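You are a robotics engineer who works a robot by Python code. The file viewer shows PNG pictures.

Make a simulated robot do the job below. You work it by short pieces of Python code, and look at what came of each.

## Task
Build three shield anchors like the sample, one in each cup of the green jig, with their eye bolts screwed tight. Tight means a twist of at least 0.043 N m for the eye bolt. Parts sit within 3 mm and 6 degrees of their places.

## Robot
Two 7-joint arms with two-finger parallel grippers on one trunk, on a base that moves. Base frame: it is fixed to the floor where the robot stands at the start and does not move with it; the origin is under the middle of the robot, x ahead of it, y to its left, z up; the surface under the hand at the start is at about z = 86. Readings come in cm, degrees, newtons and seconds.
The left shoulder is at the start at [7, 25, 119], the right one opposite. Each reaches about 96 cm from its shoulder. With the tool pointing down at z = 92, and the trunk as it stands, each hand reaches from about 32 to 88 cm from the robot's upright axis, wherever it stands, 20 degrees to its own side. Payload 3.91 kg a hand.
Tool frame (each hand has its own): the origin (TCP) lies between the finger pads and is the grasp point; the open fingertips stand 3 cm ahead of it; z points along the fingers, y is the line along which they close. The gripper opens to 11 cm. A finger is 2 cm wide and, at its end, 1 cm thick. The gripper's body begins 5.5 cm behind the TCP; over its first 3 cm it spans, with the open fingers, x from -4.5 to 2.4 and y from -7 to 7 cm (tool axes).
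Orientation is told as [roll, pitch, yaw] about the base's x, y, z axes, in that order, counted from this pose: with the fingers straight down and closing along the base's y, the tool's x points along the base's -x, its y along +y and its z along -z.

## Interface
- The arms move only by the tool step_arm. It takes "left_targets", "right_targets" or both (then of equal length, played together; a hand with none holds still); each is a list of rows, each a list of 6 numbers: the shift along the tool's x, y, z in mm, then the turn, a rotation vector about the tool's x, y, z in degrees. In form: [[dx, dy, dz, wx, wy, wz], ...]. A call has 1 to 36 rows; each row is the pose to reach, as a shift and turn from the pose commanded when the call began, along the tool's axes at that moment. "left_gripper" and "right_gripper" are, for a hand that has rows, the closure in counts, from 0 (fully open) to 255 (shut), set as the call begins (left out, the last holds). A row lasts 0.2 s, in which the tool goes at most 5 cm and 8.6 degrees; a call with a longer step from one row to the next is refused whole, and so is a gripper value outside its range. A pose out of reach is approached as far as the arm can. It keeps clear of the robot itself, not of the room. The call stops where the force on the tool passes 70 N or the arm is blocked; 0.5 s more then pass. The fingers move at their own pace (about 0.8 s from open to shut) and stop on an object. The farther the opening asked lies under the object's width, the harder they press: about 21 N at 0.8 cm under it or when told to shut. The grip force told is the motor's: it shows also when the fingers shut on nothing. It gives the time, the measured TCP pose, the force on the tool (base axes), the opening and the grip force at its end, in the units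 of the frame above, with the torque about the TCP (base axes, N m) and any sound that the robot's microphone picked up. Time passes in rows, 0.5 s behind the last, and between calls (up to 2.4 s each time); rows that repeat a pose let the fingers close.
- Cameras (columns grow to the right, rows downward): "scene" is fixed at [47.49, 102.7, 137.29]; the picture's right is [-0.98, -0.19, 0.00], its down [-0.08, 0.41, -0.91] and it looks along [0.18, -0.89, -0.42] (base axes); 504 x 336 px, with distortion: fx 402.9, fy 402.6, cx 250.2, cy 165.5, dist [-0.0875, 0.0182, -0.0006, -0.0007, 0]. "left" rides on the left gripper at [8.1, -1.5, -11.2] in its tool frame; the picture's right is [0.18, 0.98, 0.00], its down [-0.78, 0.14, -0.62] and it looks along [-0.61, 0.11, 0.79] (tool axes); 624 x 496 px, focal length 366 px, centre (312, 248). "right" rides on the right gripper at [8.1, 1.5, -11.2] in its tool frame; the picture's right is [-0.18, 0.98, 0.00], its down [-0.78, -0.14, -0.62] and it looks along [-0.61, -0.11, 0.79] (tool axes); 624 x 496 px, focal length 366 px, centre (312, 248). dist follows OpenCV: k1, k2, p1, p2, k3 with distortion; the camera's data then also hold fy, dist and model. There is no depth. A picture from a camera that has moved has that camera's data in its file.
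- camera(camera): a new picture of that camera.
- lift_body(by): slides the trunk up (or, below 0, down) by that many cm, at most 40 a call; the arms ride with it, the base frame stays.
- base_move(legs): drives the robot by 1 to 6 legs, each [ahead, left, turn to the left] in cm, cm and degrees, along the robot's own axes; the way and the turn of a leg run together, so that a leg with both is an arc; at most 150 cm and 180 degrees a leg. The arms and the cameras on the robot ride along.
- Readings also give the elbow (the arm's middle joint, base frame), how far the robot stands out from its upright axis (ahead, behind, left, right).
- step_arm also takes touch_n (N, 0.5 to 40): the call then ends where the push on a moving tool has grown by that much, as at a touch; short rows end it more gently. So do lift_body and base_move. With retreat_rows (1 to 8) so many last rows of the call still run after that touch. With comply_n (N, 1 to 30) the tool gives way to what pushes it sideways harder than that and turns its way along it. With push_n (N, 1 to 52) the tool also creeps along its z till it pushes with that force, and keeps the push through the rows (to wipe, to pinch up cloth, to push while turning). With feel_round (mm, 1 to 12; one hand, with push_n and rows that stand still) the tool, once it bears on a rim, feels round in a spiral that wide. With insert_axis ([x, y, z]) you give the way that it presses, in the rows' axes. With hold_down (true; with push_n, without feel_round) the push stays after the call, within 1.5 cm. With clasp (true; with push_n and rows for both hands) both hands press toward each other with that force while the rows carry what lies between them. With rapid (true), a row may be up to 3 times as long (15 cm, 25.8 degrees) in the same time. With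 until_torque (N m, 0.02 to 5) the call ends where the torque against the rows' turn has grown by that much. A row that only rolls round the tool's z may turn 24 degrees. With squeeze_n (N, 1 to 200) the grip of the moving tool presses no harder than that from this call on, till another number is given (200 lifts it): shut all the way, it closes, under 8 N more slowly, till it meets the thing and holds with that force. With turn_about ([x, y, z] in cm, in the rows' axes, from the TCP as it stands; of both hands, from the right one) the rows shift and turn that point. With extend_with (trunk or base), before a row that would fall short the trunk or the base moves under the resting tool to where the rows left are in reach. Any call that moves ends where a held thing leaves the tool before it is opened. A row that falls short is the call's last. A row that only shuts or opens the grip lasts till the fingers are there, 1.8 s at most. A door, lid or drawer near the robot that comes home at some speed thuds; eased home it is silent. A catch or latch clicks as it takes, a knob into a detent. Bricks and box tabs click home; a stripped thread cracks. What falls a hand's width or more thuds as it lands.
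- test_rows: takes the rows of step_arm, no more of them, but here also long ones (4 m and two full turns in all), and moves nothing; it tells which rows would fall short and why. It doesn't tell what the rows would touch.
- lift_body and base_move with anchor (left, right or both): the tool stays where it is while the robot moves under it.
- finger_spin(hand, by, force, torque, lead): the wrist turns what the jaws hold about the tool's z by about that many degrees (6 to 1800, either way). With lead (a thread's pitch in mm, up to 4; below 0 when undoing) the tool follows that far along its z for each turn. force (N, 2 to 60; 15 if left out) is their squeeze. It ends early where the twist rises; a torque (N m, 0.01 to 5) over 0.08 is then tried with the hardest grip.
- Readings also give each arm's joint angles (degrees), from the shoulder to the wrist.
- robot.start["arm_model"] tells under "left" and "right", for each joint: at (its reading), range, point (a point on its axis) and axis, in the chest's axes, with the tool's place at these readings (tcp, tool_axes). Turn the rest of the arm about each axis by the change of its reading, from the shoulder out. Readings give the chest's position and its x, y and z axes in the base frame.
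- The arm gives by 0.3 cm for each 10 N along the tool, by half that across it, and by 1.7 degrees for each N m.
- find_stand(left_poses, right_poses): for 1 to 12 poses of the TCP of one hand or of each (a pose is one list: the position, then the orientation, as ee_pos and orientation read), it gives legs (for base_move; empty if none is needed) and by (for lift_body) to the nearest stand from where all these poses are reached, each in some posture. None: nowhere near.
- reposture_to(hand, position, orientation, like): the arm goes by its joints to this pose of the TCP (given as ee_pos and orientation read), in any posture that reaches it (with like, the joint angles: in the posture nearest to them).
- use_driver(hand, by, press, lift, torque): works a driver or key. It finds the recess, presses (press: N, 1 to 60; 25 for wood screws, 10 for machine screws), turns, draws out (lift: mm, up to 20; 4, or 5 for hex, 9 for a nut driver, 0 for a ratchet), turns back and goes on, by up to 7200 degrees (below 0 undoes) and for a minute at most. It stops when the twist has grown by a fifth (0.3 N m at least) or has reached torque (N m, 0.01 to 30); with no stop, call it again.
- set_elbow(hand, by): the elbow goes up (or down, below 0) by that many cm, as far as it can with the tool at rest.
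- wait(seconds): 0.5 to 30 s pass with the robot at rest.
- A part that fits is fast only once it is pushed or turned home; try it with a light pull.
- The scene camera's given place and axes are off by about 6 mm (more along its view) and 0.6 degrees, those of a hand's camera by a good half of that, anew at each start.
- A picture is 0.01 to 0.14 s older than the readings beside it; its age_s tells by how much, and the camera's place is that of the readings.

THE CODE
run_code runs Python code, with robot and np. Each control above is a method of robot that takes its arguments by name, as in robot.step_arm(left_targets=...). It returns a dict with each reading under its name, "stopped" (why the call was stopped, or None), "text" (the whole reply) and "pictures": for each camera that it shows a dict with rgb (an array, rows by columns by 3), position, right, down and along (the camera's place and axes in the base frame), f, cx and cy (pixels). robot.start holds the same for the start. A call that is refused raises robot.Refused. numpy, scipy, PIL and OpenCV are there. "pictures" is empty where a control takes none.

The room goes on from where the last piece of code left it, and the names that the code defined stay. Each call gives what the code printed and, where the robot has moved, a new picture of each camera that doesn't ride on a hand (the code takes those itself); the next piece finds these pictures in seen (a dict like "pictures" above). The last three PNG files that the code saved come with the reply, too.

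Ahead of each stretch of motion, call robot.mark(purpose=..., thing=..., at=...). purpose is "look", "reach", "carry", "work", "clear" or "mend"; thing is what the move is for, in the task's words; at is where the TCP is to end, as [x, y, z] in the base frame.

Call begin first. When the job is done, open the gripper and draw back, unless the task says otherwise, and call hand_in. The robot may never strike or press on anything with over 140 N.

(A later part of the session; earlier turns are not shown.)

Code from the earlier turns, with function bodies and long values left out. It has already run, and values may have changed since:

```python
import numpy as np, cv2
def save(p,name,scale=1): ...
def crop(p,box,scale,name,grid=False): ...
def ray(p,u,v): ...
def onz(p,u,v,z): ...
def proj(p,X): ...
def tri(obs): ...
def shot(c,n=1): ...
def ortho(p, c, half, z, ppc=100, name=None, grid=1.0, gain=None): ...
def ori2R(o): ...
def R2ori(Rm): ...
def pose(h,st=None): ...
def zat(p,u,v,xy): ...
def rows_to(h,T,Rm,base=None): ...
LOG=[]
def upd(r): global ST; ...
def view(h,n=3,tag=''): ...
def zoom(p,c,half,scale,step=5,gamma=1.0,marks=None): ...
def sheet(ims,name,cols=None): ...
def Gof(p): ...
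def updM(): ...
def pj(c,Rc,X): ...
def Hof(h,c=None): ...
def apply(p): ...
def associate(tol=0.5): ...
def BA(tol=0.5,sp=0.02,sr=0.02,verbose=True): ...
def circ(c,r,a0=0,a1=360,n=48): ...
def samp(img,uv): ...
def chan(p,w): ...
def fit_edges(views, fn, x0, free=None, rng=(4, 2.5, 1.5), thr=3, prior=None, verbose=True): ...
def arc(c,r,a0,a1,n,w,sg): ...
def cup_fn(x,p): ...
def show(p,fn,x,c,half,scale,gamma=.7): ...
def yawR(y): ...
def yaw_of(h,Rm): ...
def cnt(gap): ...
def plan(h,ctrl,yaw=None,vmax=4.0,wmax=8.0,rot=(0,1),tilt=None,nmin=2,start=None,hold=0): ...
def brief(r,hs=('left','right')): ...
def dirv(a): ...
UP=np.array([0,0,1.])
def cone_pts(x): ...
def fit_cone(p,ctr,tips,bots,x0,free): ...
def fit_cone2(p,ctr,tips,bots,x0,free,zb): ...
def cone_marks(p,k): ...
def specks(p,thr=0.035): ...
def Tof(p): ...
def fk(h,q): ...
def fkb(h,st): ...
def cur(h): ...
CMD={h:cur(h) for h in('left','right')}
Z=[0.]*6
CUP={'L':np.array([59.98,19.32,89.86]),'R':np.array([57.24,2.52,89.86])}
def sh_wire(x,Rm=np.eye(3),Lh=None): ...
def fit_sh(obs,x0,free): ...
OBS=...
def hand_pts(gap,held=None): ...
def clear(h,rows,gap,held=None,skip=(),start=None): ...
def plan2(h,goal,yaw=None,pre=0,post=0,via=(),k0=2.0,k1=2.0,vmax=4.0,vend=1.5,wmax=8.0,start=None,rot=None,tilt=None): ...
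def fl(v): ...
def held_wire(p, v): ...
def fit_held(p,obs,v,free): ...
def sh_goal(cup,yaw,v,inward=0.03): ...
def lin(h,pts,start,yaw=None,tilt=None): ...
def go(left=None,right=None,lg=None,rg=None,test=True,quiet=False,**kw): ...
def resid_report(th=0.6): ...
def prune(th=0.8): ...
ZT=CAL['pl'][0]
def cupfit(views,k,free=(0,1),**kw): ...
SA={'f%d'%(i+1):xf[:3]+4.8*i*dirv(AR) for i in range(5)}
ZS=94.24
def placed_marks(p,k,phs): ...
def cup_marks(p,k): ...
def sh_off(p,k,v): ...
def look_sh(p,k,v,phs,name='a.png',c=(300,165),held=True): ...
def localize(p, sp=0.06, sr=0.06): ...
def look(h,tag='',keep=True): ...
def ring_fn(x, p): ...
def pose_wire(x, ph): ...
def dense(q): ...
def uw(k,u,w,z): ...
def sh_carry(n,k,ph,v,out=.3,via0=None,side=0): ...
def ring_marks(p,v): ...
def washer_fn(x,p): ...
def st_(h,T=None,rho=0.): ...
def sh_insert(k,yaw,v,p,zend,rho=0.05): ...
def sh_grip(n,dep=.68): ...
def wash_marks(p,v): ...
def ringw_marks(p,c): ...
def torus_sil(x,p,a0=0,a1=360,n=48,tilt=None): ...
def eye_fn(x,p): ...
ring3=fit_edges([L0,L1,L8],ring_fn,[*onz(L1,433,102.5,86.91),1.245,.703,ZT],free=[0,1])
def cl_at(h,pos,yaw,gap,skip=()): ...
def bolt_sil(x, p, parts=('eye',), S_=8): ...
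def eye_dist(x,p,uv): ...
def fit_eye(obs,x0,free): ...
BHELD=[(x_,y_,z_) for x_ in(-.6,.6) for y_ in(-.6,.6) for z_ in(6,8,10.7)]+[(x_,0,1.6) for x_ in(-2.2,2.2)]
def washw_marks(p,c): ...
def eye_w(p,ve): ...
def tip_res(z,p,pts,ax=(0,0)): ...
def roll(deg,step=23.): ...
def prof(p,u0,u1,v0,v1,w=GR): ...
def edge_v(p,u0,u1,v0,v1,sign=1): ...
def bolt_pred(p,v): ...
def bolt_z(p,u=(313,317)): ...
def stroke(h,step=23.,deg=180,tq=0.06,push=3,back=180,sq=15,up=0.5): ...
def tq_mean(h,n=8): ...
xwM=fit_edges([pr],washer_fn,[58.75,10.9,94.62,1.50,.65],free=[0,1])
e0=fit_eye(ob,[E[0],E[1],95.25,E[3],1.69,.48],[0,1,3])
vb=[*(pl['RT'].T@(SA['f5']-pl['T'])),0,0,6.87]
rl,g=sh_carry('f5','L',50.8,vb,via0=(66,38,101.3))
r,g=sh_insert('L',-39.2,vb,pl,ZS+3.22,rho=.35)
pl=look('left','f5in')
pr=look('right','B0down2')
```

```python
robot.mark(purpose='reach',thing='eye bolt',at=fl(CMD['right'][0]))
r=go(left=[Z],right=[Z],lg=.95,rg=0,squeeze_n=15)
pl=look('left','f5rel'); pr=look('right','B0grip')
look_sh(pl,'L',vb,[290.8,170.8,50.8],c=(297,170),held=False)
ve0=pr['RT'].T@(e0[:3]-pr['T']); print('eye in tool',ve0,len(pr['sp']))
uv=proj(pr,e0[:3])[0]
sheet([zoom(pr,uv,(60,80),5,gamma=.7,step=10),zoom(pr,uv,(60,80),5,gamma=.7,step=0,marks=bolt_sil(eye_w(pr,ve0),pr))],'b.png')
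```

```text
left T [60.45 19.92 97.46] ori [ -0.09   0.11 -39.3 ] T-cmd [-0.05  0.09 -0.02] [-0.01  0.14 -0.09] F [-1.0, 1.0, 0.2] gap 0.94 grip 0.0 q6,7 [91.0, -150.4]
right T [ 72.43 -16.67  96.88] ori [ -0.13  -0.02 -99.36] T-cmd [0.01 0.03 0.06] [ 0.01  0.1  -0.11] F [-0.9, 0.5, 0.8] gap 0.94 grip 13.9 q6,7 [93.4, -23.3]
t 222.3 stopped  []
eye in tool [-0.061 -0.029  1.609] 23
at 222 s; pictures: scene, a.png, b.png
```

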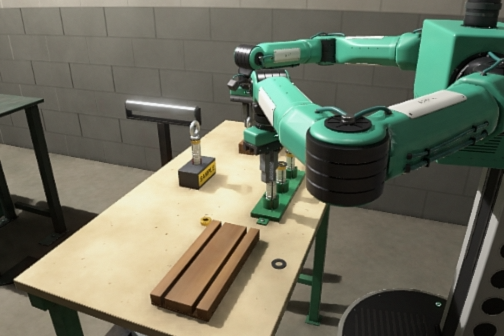

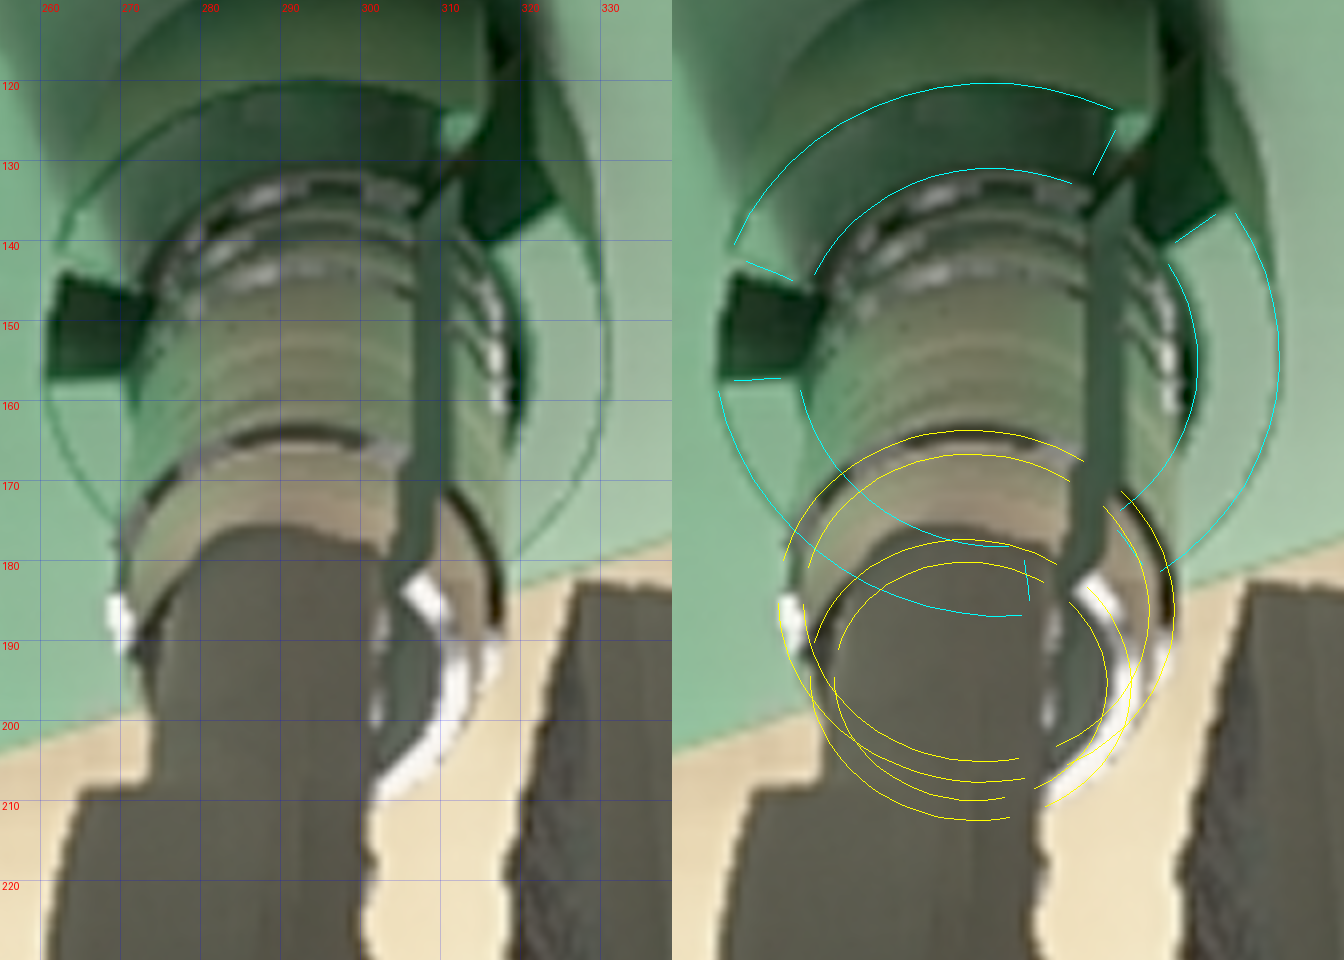

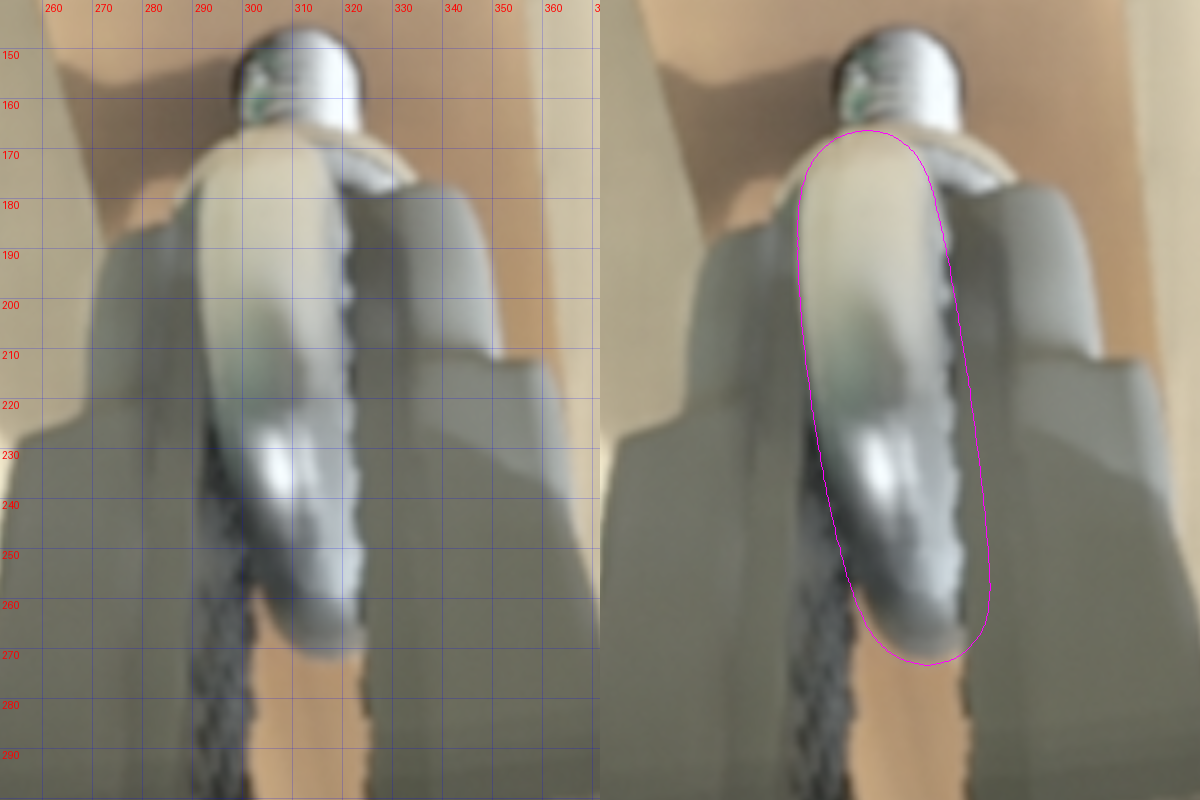

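```python
print(robot.start['arm_model']['right'] if isinstance(robot.start['arm_model']['right'],list) else {k:(v if k!='joints' else [j['range'] for j in v]) for k,v in robot.start['arm_model']['right'].items()})
ve=np.array([-0.04,0.0,1.60]); vt=np.array([-0.04,0.0,10.43])
for k in [k for k in OBS if k.startswith('bolt1')]: OBS.pop(k)
OBS['inL']=(*CUP['L'][:2],1.2,94.3)
hole=np.array([58.755,10.895,94.62]); y5=50.
gb=hole+UP*.3-yawR(y5)@vt
rr=plan2('right',gb,yaw=y5,pre=3.6,post=.5,k0=5,k1=1.5,via=[(69,5,106.5)],vend=1.0); print(len(rr),np.round(plan2.pts,1).tolist())
clear('right',rr,.94,BHELD,skip=('brack','inM'))
gc=np.array([ring3[0],ring3[1],ZT+6.0]); yC=-30
rl=plan2('left',gc,yaw=yC,pre=.9,post=1.5,k0=1.5,k1=4.0); print(len(rl),np.round(plan2.pts,1).tolist())
clear('left',rl,3.8,skip=('inL',)); clear('left',rl,3.8)
for y_ in(-50,-40,-30,-20,-10):
    q=lin('left',[gc,[gc[0],gc[1],ZT+3.28]],(gc,yawR(y_))); print(y_,end=' '); clear('left',q,3.8,start=(gc,yawR(y_)))
n=len(rr); print(robot.test_rows(right_targets=rr,left_targets=rl+[rl[-1]]*(n-len(rl)))['text'])
```

```text
{'at': [78.76, 46.6, -56.51, 123.77, -82.33, 115.19, -103.43], 'range': [[-66.0, 170.0], [-23.0, 147.0], [-147.0, 147.0], [2.0, 144.0], [-164.0, 164.0], [-115.0, 115.0], [-172.0, 172.0]], 'point': [[6.51, -17.4, 0.07], [6.51, -24.96, 0.07], [14.6, -33.68, -1.5], [34.89, -52.87, -4.32], [39.24, -43.02, 0.99], [44.45, -20.87, 11.73], [44.49, -20.87, 6.23]], 'axis': [[0.0, -1.0, 0.0004], [-0.1909, -0.0003, -0.9816], [0.6745, -0.7266, -0.1309], [-0.2343, -0.3789, 0.8953], [0.207, 0.8804, 0.4267], [-0.9726, 0.2322, -0.0072], [0.0073, -0.0005, -1.0]], 'slides': [False, False, False, False, False, False, False], 'tcp': [44.59, -20.88, -7.27], 'tool_axes': [[-1.0, -0.0001, -0.0073], [-0.0001, 1.0, -0.0005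], [0.0073, -0.0005, -1.0]]}
23 [[72.4, -16.7, 97.8], [72.4, -16.7, 98.8], [72.4, -16.7, 100.5], [72.3, -15.9, 102.6], [72.0, -14.2, 103.8], [71.6, -12.5, 104.6], [71.2, -10.8, 105.0], [70.8, -9.2, 105.4], [70.4, -7.6, 105.6], [70.0, -6.1, 105.9], [69.5, -4.6, 106.0], [69.0, -3.1, 106.1], [68.5, -1.7, 106.3], [67.9, -0.2, 106.4], [67.2, 1.2, 106.5], [66.5, 2.6, 106.6], [65.6, 4.0, 106.7], [64.6, 5.4, 106.8], [63.5, 6.7, 106.8], [62.2, 8.1, 106.9], [60.7, 9.5, 106.8], [59.1, 10.7, 106.4], [58.7, 10.9, 105.4]]
right clear [('inR', 4.5), ('cupM', 4.7), ('inL', 6.5)]
7 [[61.1, 20.2, 98.8], [63.4, 21.5, 98.7], [66.5, 23.4, 98.1], [69.8, 25.2, 97.0], [72.5, 26.8, 95.4], [73.6, 27.5, 93.5], [73.6, 27.5, 91.9]]
left clear [('srack03', 2.4), ('srack13', 3.8), ('inM', 4.4)]
left clear [('inL', 0.5), ('srack03', 2.4), ('srack13', 3.8)]
-50 left clear [('srack03', 3.0), ('srack02', 4.7), ('srack13', 4.7)]
-40 left clear [('srack03', 2.7), ('srack13', 4.2), ('srack02', 5.0)]
-30 left clear [('srack03', 2.3), ('srack13', 3.5), ('srack02', 4.9)]
-20 left clear [('srack03', 1.9), ('srack13', 3.0), ('srack02', 4.6)]
-10 left clear [('srack03', 1.4), ('srack13', 2.6), ('srack02', 4.1)]
every row is in reach
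at 222 s; pictures: scene
```

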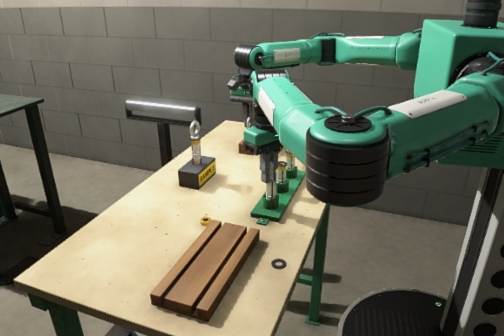

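```python
robot.mark(purpose='carry',thing='eye bolt',at=fl(gb))
r=go(left=rl,right=rr,lg=3.8)
pl=look('left','cap3hov'); pr=look('right','B0M')
xc3=fit_edges([pl],ring_fn,ring3,free=[0,1]); print('cap in tool',pl['RT'].T@(xc3[:3]-pl['T']),len(pl['sp']))
uv=proj(pl,xc3[:3])[0]
sheet([zoom(pl,uv,(50,50),6,gamma=.7,step=0),zoom(pl,uv,(50,50),6,gamma=.7,step=0,marks=ringw_marks(pl,xc3[:3]))],'a.png')
tip=pr['T']+pr['RT']@vt; print('tip',tip,'hole',hole,len(pr['sp']))
uv=proj(pr,hole)[0]
sheet([zoom(pr,uv+[0,15],(42,55),8,gamma=.7,step=10),zoom(pr,uv+[0,15],(42,55),8,gamma=.7,step=0,marks=washw_marks(pr,xwM[:3])+[proj(pr,circ(tip,.5)),proj(pr,circ(tip+UP*.15,.6))]+cup_marks(pr,'M'))],'b.png')
save(pr,'c.png',1.5)
```

```text
left T [73.48 27.43 91.81] ori [ -0.04  -0.21 -30.  ] T-cmd [-0.16 -0.05 -0.08] [-0.14 -0.17 -0.  ] F [0.0, 0.4, -0.3] gap 3.86 grip 0.0 q6,7 [85.1, -164.1]
right T [ 58.6   10.92 105.38] ori [-0.07  0.19 49.78] T-cmd [-0.13  0.06  0.03] [-0.19  0.07 -0.22] F [-1.0, -0.6, -0.7] gap 0.94 grip 13.9 q6,7 [99.2, -138.3]
t 227.9 stopped  []
fit [73.64  27.499 86.91   1.245  0.703 85.89 ] n 37 med 0.14
cap in tool [-0.105  0.023  4.867] 11
tip [58.599 10.916 94.92 ] hole [58.755 10.895 94.62 ] 13
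at 228 s; pictures: scene, a.png, b.png, c.png
```

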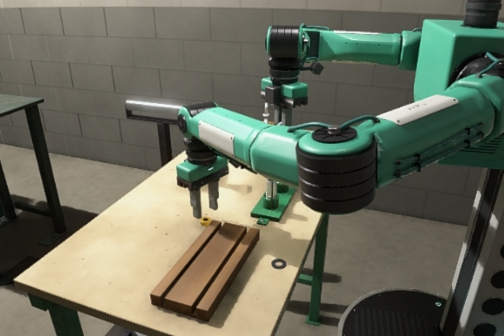

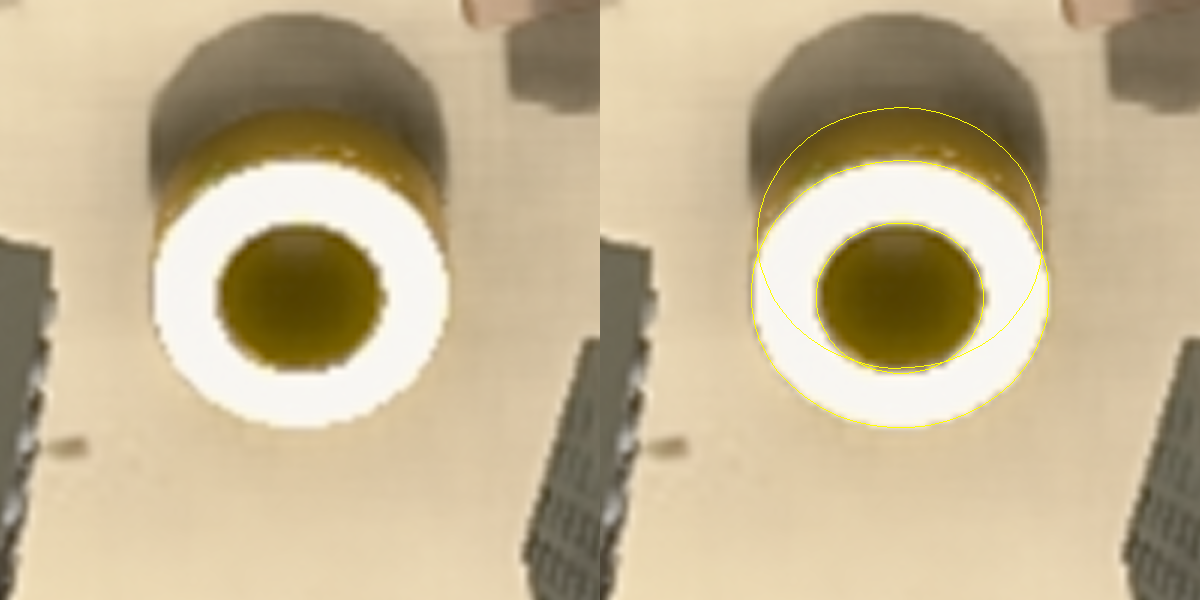

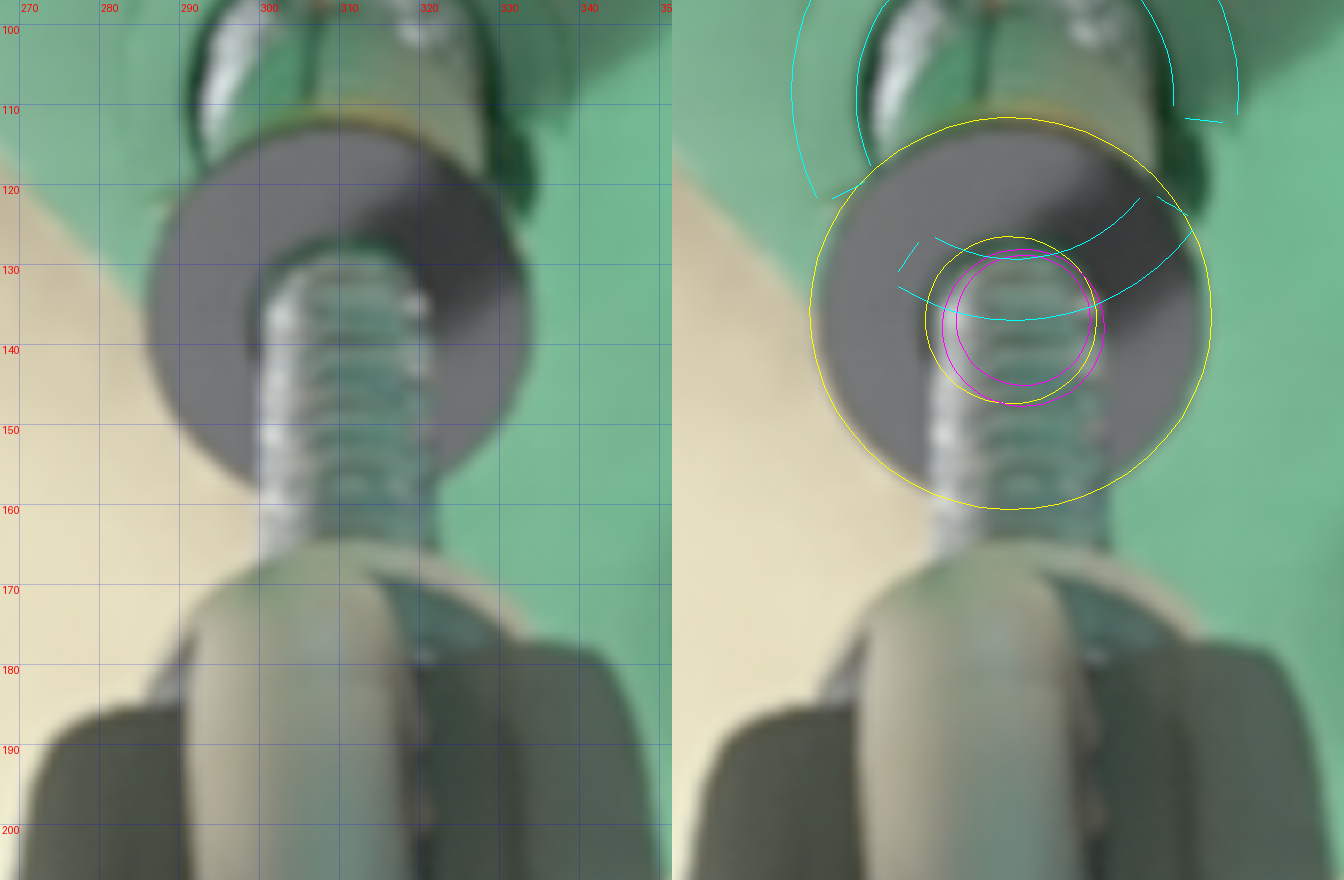

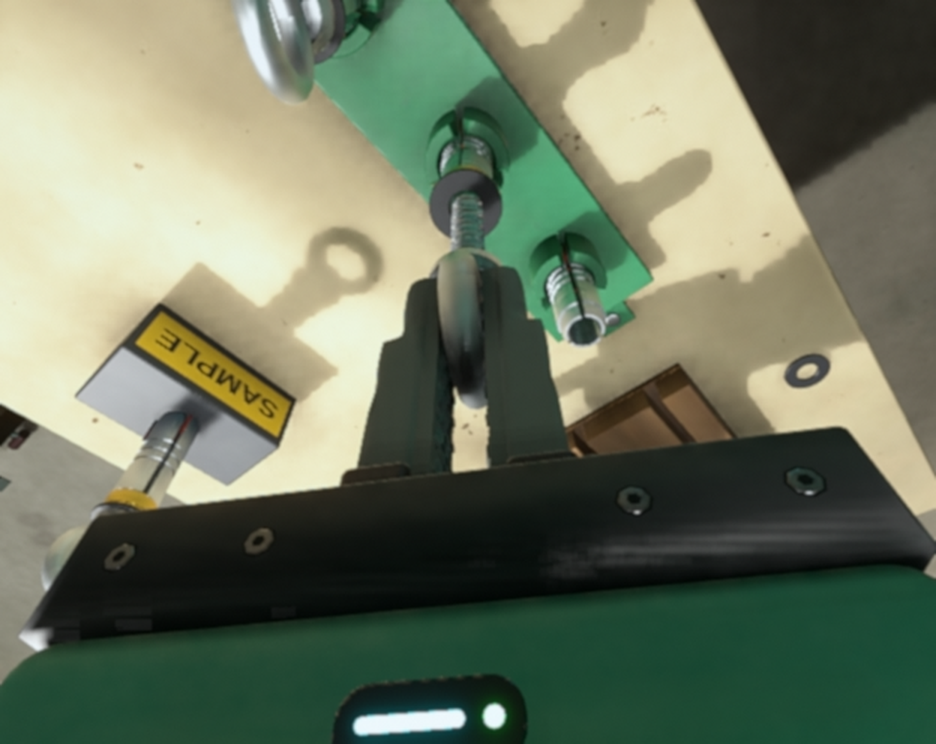

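```python
vt=np.array([-0.04,-0.035,10.43])
st=st_('right',pr['T'],.35); R5=yawR(y5); off=R5@(vt*[1,1,0])
cupM=np.array([*CUP['M'][:2],0]); h0=np.array([58.75,10.895,0])
zs=[105.25,105.0,104.7,104.3,103.8,103.3,102.8,102.3,101.8,101.3,100.8,100.35,99.95,99.6,99.3,99.1]
pts=[(h0+(cupM-h0)*np.clip((104.0-z)/3,0,1))-off+UP*z for z in zs]
gc=np.array([xc3[0],xc3[1],ZT+3.28]); sl=st_('left',pl['T'],.2); mid=gc.copy(); mid[2]=sl[0][2]-.4
robot.mark(purpose='carry',thing='eye bolt',at=fl(pts[-1]))
r=go(right=lin('right',pts,st,y5),left=lin('left',np.linspace(mid,gc,6),sl,yC),touch_n=3)
pl=look('left','cap3down'); pr=look('right','B0Min')
print('cap in tool',pl['RT'].T@(xc3[:3]-pl['T']),len(pl['sp']))
tip=pr['T']+pr['RT']@vt; print('tip',tip,'cup',CUP['M'],len(pr['sp']))
uv=proj(pr,hole)[0]
sheet([zoom(pr,uv+[0,0],(50,70),6,gamma=.7,step=10),zoom(pr,uv+[0,0],(50,70),6,gamma=.7,step=0,marks=washw_marks(pr,[*CUP['M'][:2],94.62])+bolt_sil(eye_w(pr,ve),pr)+cup_marks(pr,'M'))],'b.png')
```

```text
left T [73.62 27.62 89.09] ori [  0.    -0.2  -30.03] T-cmd [-0.04  0.13 -0.09] [-0.1  -0.18 -0.03] F [-0.4, -0.6, 0.1] gap 3.86 grip 0.0 q6,7 [82.8, -164.6]
right T [58.62 10.92 99.75] ori [ 0.01  0.16 49.78] T-cmd [-0.01  0.08  0.65] [-0.11  0.11 -0.22] F [0.3, 0.7, 0.1] gap 0.94 grip 13.9 q6,7 [95.3, -138.6]
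t 231.5 stopped stopped in row 16 (right hand): the force on the tool changed by as much as was asked; the []
cap in tool [-0.042 -0.133  2.22 ] 9
tip [58.663 10.885 89.23 ] cup [58.639 10.86  89.848] 10
at 232 s; pictures: scene, b.png
```

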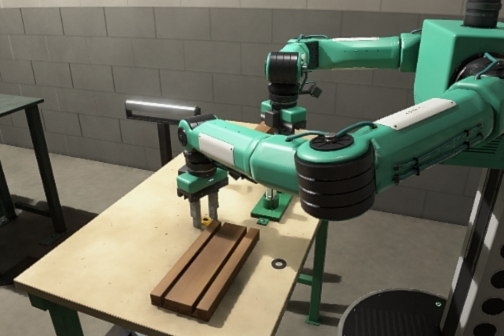

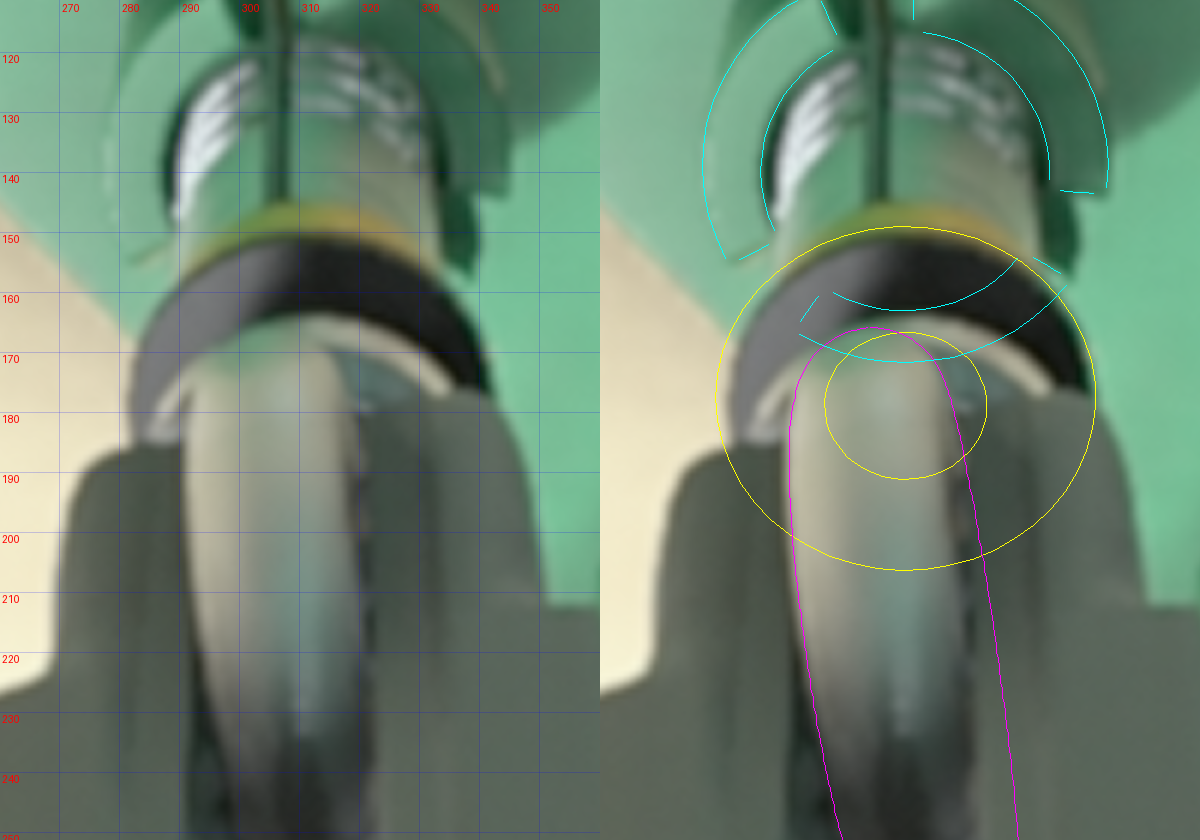

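```python
clear('right',roll(300),5.3,skip=('inM','cupM'),start=(np.array([*CUP['M'][:2],98.6]),CMD['right'][1]))
robot.mark(purpose='work',thing='eye bolt',at=fl(CMD['right'][0]))
r=go(right=roll(300),push_n=4,until_torque=.06)
pr=look('right','B0roll'); print(pr['T'],yaw_of('right',pr['RT']),r['right_ft_torque'],len(pr['sp']))
bolt_z(pr)
sheet([zoom(pr,(310,205),(60,95),4.5,gamma=.7,step=10),zoom(pr,(310,205),(60,95),4.5,gamma=.7,step=0,marks=washw_marks(pr,[*CUP['M'][:2],94.62])+bolt_sil(eye_w(pr,ve),pr)+cup_marks(pr,'M'))],'b.png')
```

```text
right clear [('inR', 1.5), ('inL', 3.8), ('cupR', 6.3)]
right T [58.61 10.72 99.51] ori [ -0.2   -0.18 109.89] T-cmd [-0.01 -0.14 -0.24] [ 0.26 -0.14 -0.09] F [0.7, -1.7, 3.8] gap 0.94 grip 13.6 q6,7 [102.1, 160.6]
t 234.9 stopped  []
[58.597 10.763 99.49 ] -250.0464302635186 [-0.18, -0.02, -0.01] 9
   edges [272.1 164.3] eye in tool [-0.07  1.62] eye z 97.87
at 235 s; pictures: scene, b.png
```

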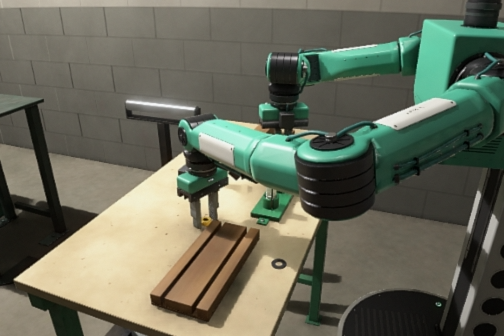

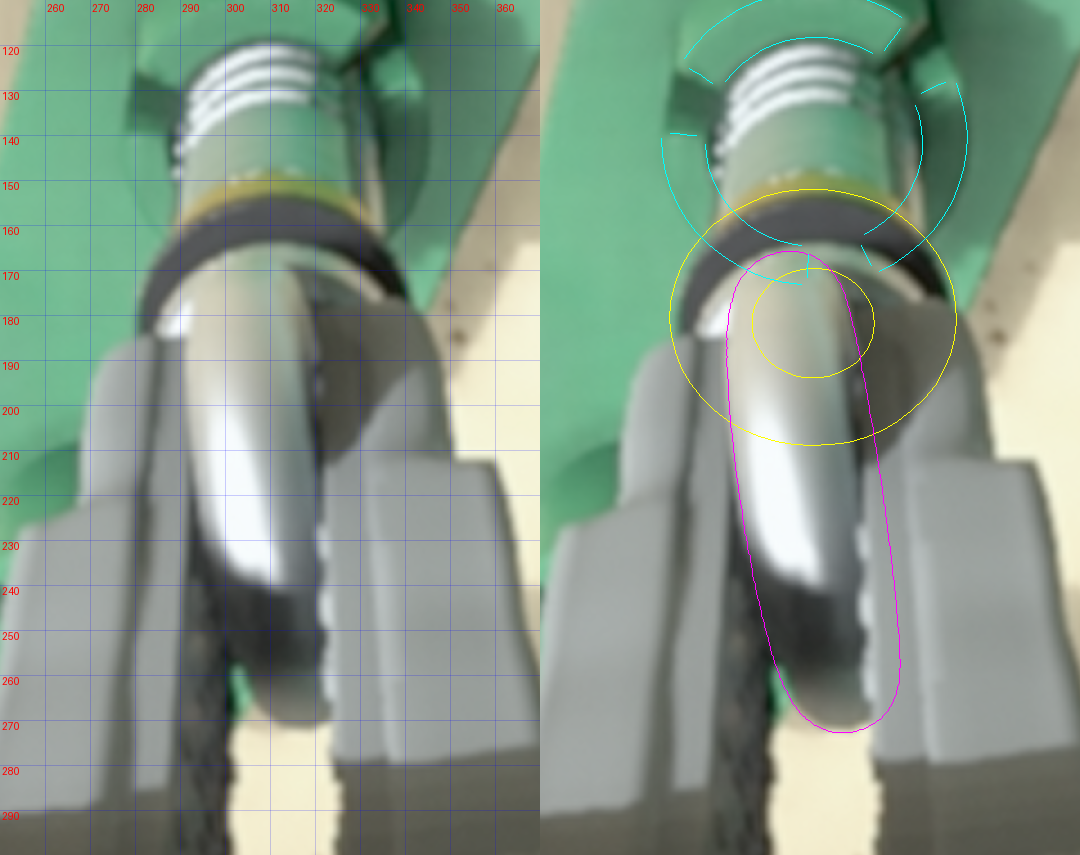

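```python
for i in range(3):
    r,pr=stroke('right'); z=bolt_z(pr)
    if r['stopped']: break
sheet([zoom(pr,(310,205),(60,95),4.5,gamma=.7,step=10),zoom(pr,(310,205),(60,95),4.5,gamma=.7,step=0,marks=washw_marks(pr,[*CUP['M'][:2],94.62])+cup_marks(pr,'M'))],'b.png')
```

```text
stroke 3.1 4.3 T [58.58 10.85 99.4 ] yaw -250.3 F [0.9, 2.6, 3.7] tq [0.17, -0.07, 0.02] gap 5.31 0.93 q7 161.4
   edges [270.7 162.8] eye in tool [-0.    1.63] eye z 97.78
stroke 2.8 4.2 T [58.68 10.76 99.31] yaw -250.2 F [-1.0, 0.4, 3.2] tq [0.0, 0.01, -0.01] gap 5.28 0.92 q7 161.3
   edges [272.7 164.8] eye in tool [-0.08  1.6 ] eye z 97.71
stroke 2.7 4.8 T [58.72 10.81 99.15] yaw -250.1 F [0.0, 0.0, 2.8] tq [0.02, 0.02, 0.0] gap 5.26 0.98 q7 161.0
   edges [272.5 164. ] eye in tool [-0.01  1.53] eye z 97.62
at 257 s; pictures: scene, b.png
```

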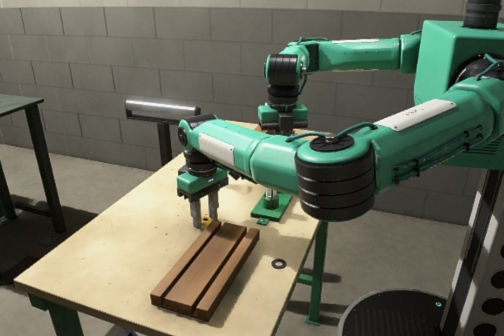

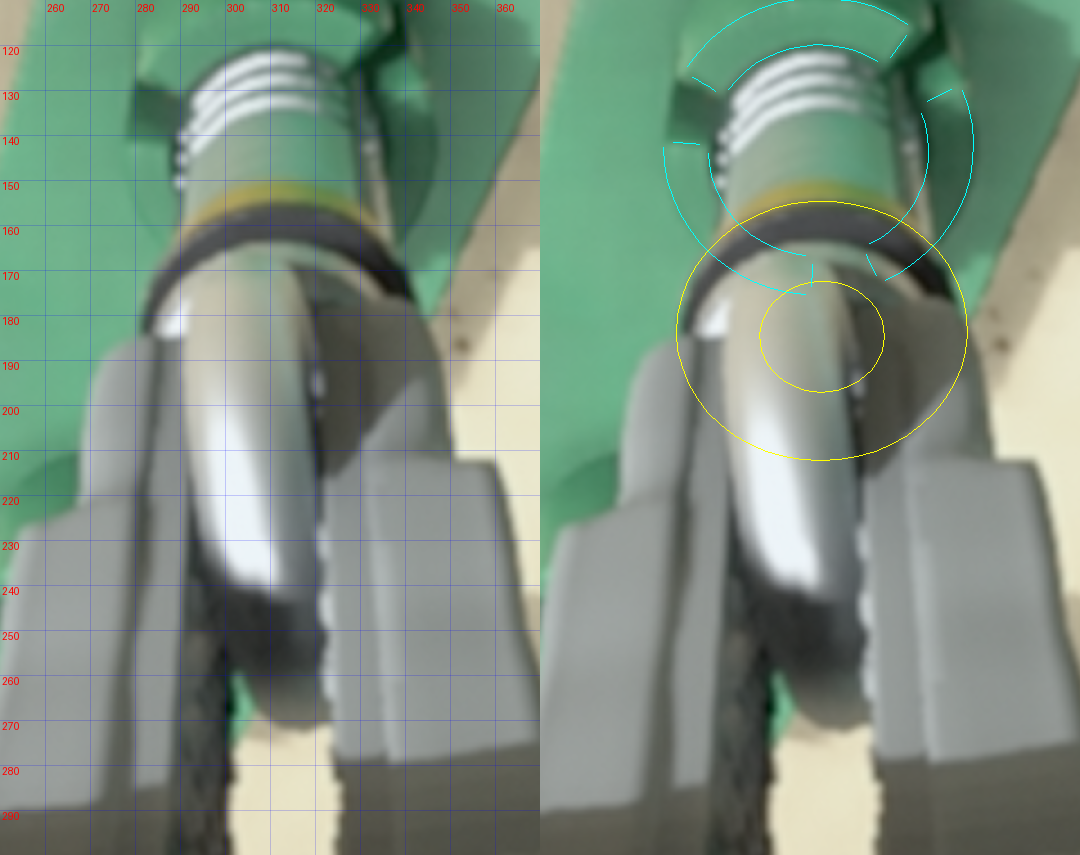

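```python
for i in range(2):
    r,pr=stroke('right'); z=bolt_z(pr)
    if r['stopped']: break
sheet([zoom(pr,(310,205),(60,95),4.5,gamma=.7,step=10),zoom(pr,(310,205),(60,95),4.5,gamma=.7,step=0,marks=washw_marks(pr,[*CUP['M'][:2],94.62])+cup_marks(pr,'M'))],'b.png')
```

```text
stroke 2.6 4.0 T [58.64 10.85 99.01] yaw -250.2 F [-1.4, 0.0, 3.3] tq [0.01, 0.04, 0.01] gap 5.33 0.93 q7 161.3
   edges [273.3 164.3] eye in tool [0.01 1.45] eye z 97.56
stroke 2.7 4.5 T [58.66 10.84 98.81] yaw -250.4 F [-1.1, 2.1, 2.9] tq [0.1, 0.07, 0.0] gap 5.34 0.96 q7 161.4
   edges [275.4 165.9] eye in tool [-0.04  1.39] eye z 97.42
at 271 s; pictures: scene, b.png
```

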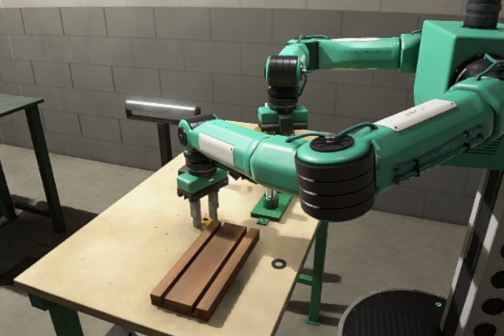

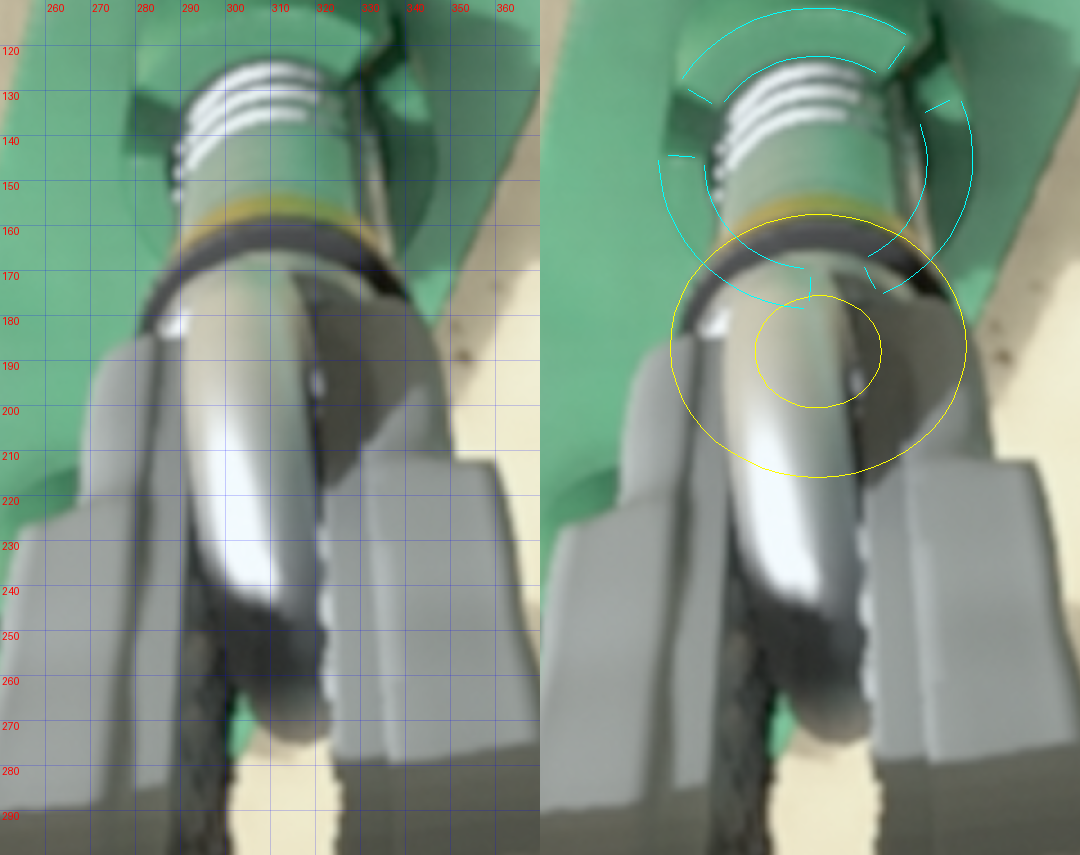

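```python
for i in range(2):
    r,pr=stroke('right',step=10)
    if r['stopped']: print(r['stopped']); break
    z=bolt_z(pr)
sheet([zoom(pr,(310,205),(60,95),4.5,gamma=.7,step=10),zoom(pr,(310,205),(60,95),4.5,gamma=.7,step=0,marks=washw_marks(pr,[*CUP['M'][:2],94.62])+cup_marks(pr,'M'))],'b.png')
```

```text
stroke 2.4 6.3 T [58.61 10.82 98.65] yaw -250.1 F [-1.1, 0.6, 2.6] tq [0.03, 0.08, -0.06] gap 5.35 0.92 q7 161.4
   edges [275.8 166.1] eye in tool [-0.01  1.34] eye z 97.31
  CMD reset
t 286.1 stopped stopped in row 8 (right hand): the torque grew by the amount asked; the commanded pose is  []
stroke 2.8 4.0 T [58.65 10.83 98.6 ] yaw -127.1 F [-0.3, 0.1, 1.5] tq [-0.02, 0.01, -0.01] gap 5.33 0.94 q7 38.5
stopped in row 8 (right hand): the torque grew by the amount asked; the commanded pose is now the measured one
at 286 s; pictures: scene, b.png
```

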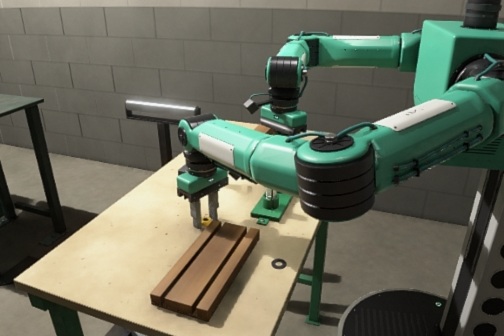

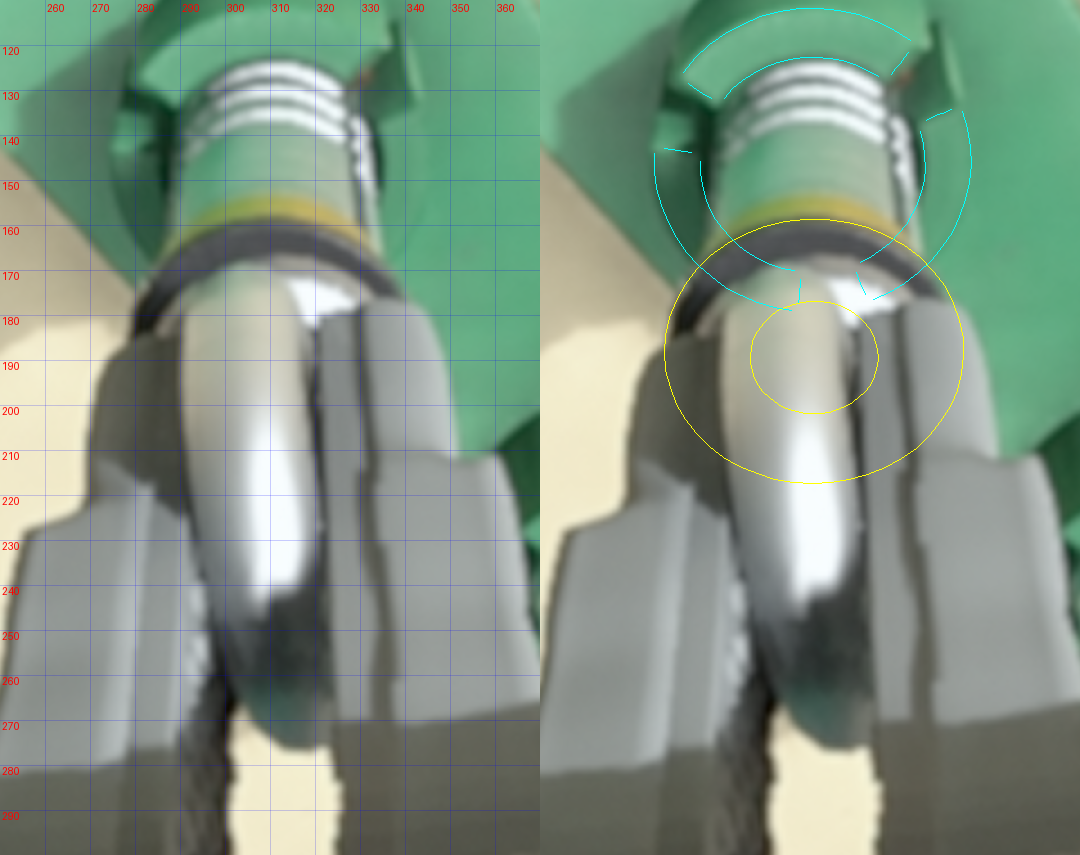

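```python
for L_ in LOG:
    if L_.get('stopped') and 'torque' in L_['stopped']:
        i=[id(x) for x in LOG].index(id(L_))
        for q in LOG[i:i+1]:
            print(i,q['time'],q.get('right_orientation'),q.get('right_ft_torque'),q.get('right_force'),q['stopped'][:60])
i0=[i for i,L_ in enumerate(LOG) if L_.get('stopped') and 'torque' in L_['stopped']][0]
for q in LOG[i0:i0+26]: print(q['time'],q.get('right_orientation'),q.get('right_ft_torque'),q.get('right_force'),q.get('right_grasp_force'),(q.get('stopped') or '')[:60])
```

```text
66 160.4 [0.0, 0.0, -124.7] [0.04, -0.01, -0.04] [-0.6, 0.7, -0.1] stopped in row 8 (right hand): the torque grew by the amount
68 163.1 [0.1, -0.3, -131.7] [-0.01, 0.01, 0.01] [-0.1, -0.3, -0.3] stopped in row 7 (right hand): the torque grew by the amount
70 164.9 [0.1, -0.4, -133.1] [0.04, 0.03, 0.1] [-0.1, -0.1, 0.1] stopped in row 3 (right hand): the torque grew by the amount
117 286.1 [0.2, 0.0, -127.1] [-0.02, 0.01, -0.01] [-0.3, 0.1, 1.5] stopped in row 8 (right hand): the torque grew by the amount
160.4 [0.0, 0.0, -124.7] [0.04, -0.01, -0.04] [-0.6, 0.7, -0.1] 13.5 stopped in row 8 (right hand): the torque grew by the amount
161.4 [0.0, 0.1, -124.6] [0.02, 0.01, 0.0] [0.1, 0.1, -0.5] 14.0 
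163.1 [0.1, -0.3, -131.7] [-0.01, 0.01, 0.01] [-0.1, -0.3, -0.3] 13.5 stopped in row 7 (right hand): the torque grew by the amount
164.1 [0.2, -0.3, -131.8] [0.02, 0.0, -0.02] [0.4, 0.3, 0.1] 13.5 
164.9 [0.1, -0.4, -133.1] [0.04, 0.03, 0.1] [-0.1, -0.1, 0.1] 13.5 stopped in row 3 (right hand): the torque grew by the amount
165.4 [0.0, -0.4, -133.0] [0.05, 0.04, 0.09] [-0.8, -0.3, 0.2] 13.5 
166.0 [0.0, -0.4, -133.0] [0.02, 0.01, 0.08] [0.1, 0.4, 0.1] 13.6 
166.5 [0.0, -0.4, -133.0] [0.06, 0.01, 0.14] [-0.4, 0.2, 0.1] 13.8 
167.0 [0.0, -0.4, -133.0] [0.0, 0.02, 0.09] [-0.6, 0.0, -0.9] 13.7 
167.5 [0.0, -0.4, -133.0] [0.12, 0.03, 0.06] [-1.0, -0.5, 0.4] 13.3 
168.0 [0.0, -0.4, -133.0] [0.09, 0.04, 0.09] [-0.1, 0.3, 0.1] 14.1 
168.9 [0.0, -0.5, -133.0] [0.01, 0.03, 0.03] [-0.4, 0.1, 0.3] 0.1 
173.8 [0.0, 0.0, -169.9] [-0.02, 0.0, -0.02] [-0.2, 0.8, -0.1] 0.1 
175.3 [0.0, 0.0, -169.9] [-0.02, 0.0, -0.01] [-0.2, 0.0, 0.1] 0.0 
176.3 [0.0, 0.0, -169.9] [-0.03, -0.01, 0.0] [0.0, 0.2, 0.0] 0.0 
178.0 [0.0, 0.0, -169.9] [-0.03, -0.03, 0.02] [-0.3, -0.3, -0.9] 10.4 
182.7 [0.1, 0.1, -100.2] [0.01, -0.04, 0.01] [-0.1, 0.9, 0.5] 10.9 
184.7 [0.1, 0.0, -100.2] [0.0, 0.06, -0.02] [-0.6, 0.5, 0.2] 10.3 stopped in row 6 (right hand): the force on the tool changed
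186.4 [0.0, 0.0, -100.2] [0.01, 0.03, -0.01] [1.1, 0.4, 0.1] 0.2 
190.7 [0.2, 0.2, -85.1] [0.02, 0.0, 0.02] [-0.1, -0.1, 0.0] 0.0 
192.6 [0.2, 0.2, -85.1] [0.01, 0.03, 0.01] [0.2, -0.1, 0.1] 0.1 
194.3 [0.1, 0.2, -85.1] [-0.03, 0.03, 0.03] [0.1, -0.8, 0.1] 0.0 stopped in row 5 (right hand): the force on the tool changed
194.8 [0.2, 0.2, -85.1] [-0.03, 0.05, 0.05] [0.0, -1.0, 2.3] 0.1 
196.3 [0.0, -0.1, -84.9] [0.03, 0.0, -0.01] [0.0, -1.6, 2.4] 10.3 
200.4 [0.1, -0.1, -84.9] [-0.02, 0.02, 0.02] [-0.2, 0.4, -0.1] 10.4 
201.7 [0.1, -0.2, -84.9] [0.0, 0.02, 0.02] [0.2, -0.8, -0.7] 10.2 stopped in row 4 (right hand): the force on the tool changed
at 286 s; pictures: none, as the robot has not moved
```

```python
print([k for k in shot.r.keys()])
robot.mark(purpose='work',thing='eye bolt',at=fl(CMD['right'][0]))
r=go(right=roll(13.5,1.5),until_torque=.11)
print(r['right_ft_torque'],r['right_orientation'])
v=[robot.camera(camera='right').get('right_ft_torque') for i in range(8)]; print(v)
```

```text
['stopped', 'text', 'taken', 'pictures']
  CMD reset
right T [58.71 10.79 98.61] ori [  -0.18    0.02 -134.82] T-cmd [ 0.04  0.   -0.  ] [0.27 0.21 5.83] F [-0.5, 0.3, -0.3] gap 0.94 grip 13.6 q6,7 [91.9, 46.1]
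t 287.9 stopped stopped in row 6 (right hand): the torque grew by the amount asked; the commanded pose is  []
[0.07, 0.03, 0.1] [-0.2, 0.1, -134.8]
[None, None, None, None, None, None, None, None]
at 288 s; pictures: scene
```

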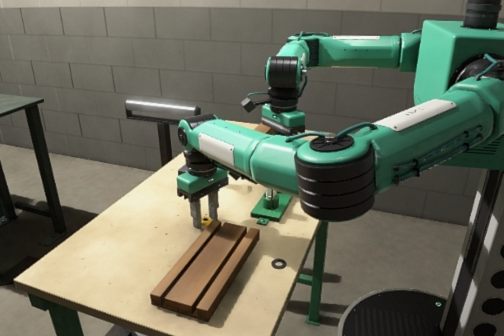

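```python
m=tq_mean('right',3)
```

```text
tz [0.05, 0.1, 0.1] mean 0.083
at 289 s; pictures: scene
```

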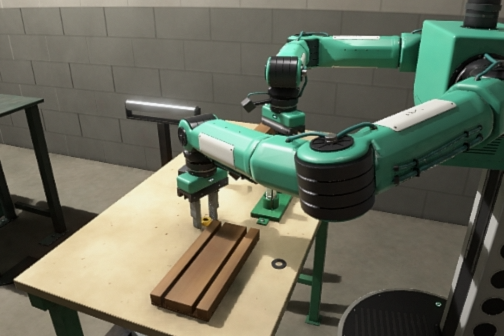

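```python
pl=look('left','cap3pre'); xc3=fit_edges([pl],ring_fn,xc3,free=[0,1]); d=pl['RT'].T@(xc3[:3]-pl['T']); print('cap in tool',d)
robot.mark(purpose='reach',thing='cap',at=fl(CMD['left'][0]))
r=go(left=[[float(d[0]*6),float(d[1]*6),0,0,0,0]],right=[Z],lg=0,rg=3.8,squeeze_n=10)
pl=look('left','cap3grip'); pr=look('right','B0rel')
x_=fit_edges([pl],ring_fn,xc3,free=[0,1]); vr=pl['RT'].T@(x_[:3]-pl['T']); print('cap in tool',vr,len(pl['sp']))
uv=proj(pl,x_[:3])[0]
sheet([zoom(pl,uv,(50,50),6,gamma=.7,step=0),zoom(pl,uv,(50,50),6,gamma=.7,step=0,marks=ring_marks(pl,vr))],'a.png')
save(pr,'b.png',1.5)
```

```text
fit [73.637 27.498 86.91   1.245  0.703 85.89 ] n 33 med 0.17
cap in tool [-0.043 -0.134  2.238]
left T [73.62 27.43 89.2 ] ori [ -0.13  -0.44 -30.15] T-cmd [-0.01 -0.    0.1 ] [-0.32 -0.3  -0.15] F [-0.1, -0.5, -0.6] gap 2.51 grip 8.9 q6,7 [82.9, -164.4]
right T [58.74 10.78 98.62] ori [  -0.17   -0.07 -134.81] T-cmd [ 0.03 -0.01  0.01] [-0.07  0.06  0.  ] F [-0.5, -0.6, -0.4] gap 3.83 grip 0.0 q6,7 [92.0, 46.0]
t 291.5 stopped  []
fit [73.672 27.43  86.91   1.245  0.703 85.89 ] n 30 med 0.1
cap in tool [-0.029  0.018  2.252] 9
at 292 s; pictures: scene, a.png, b.png
```

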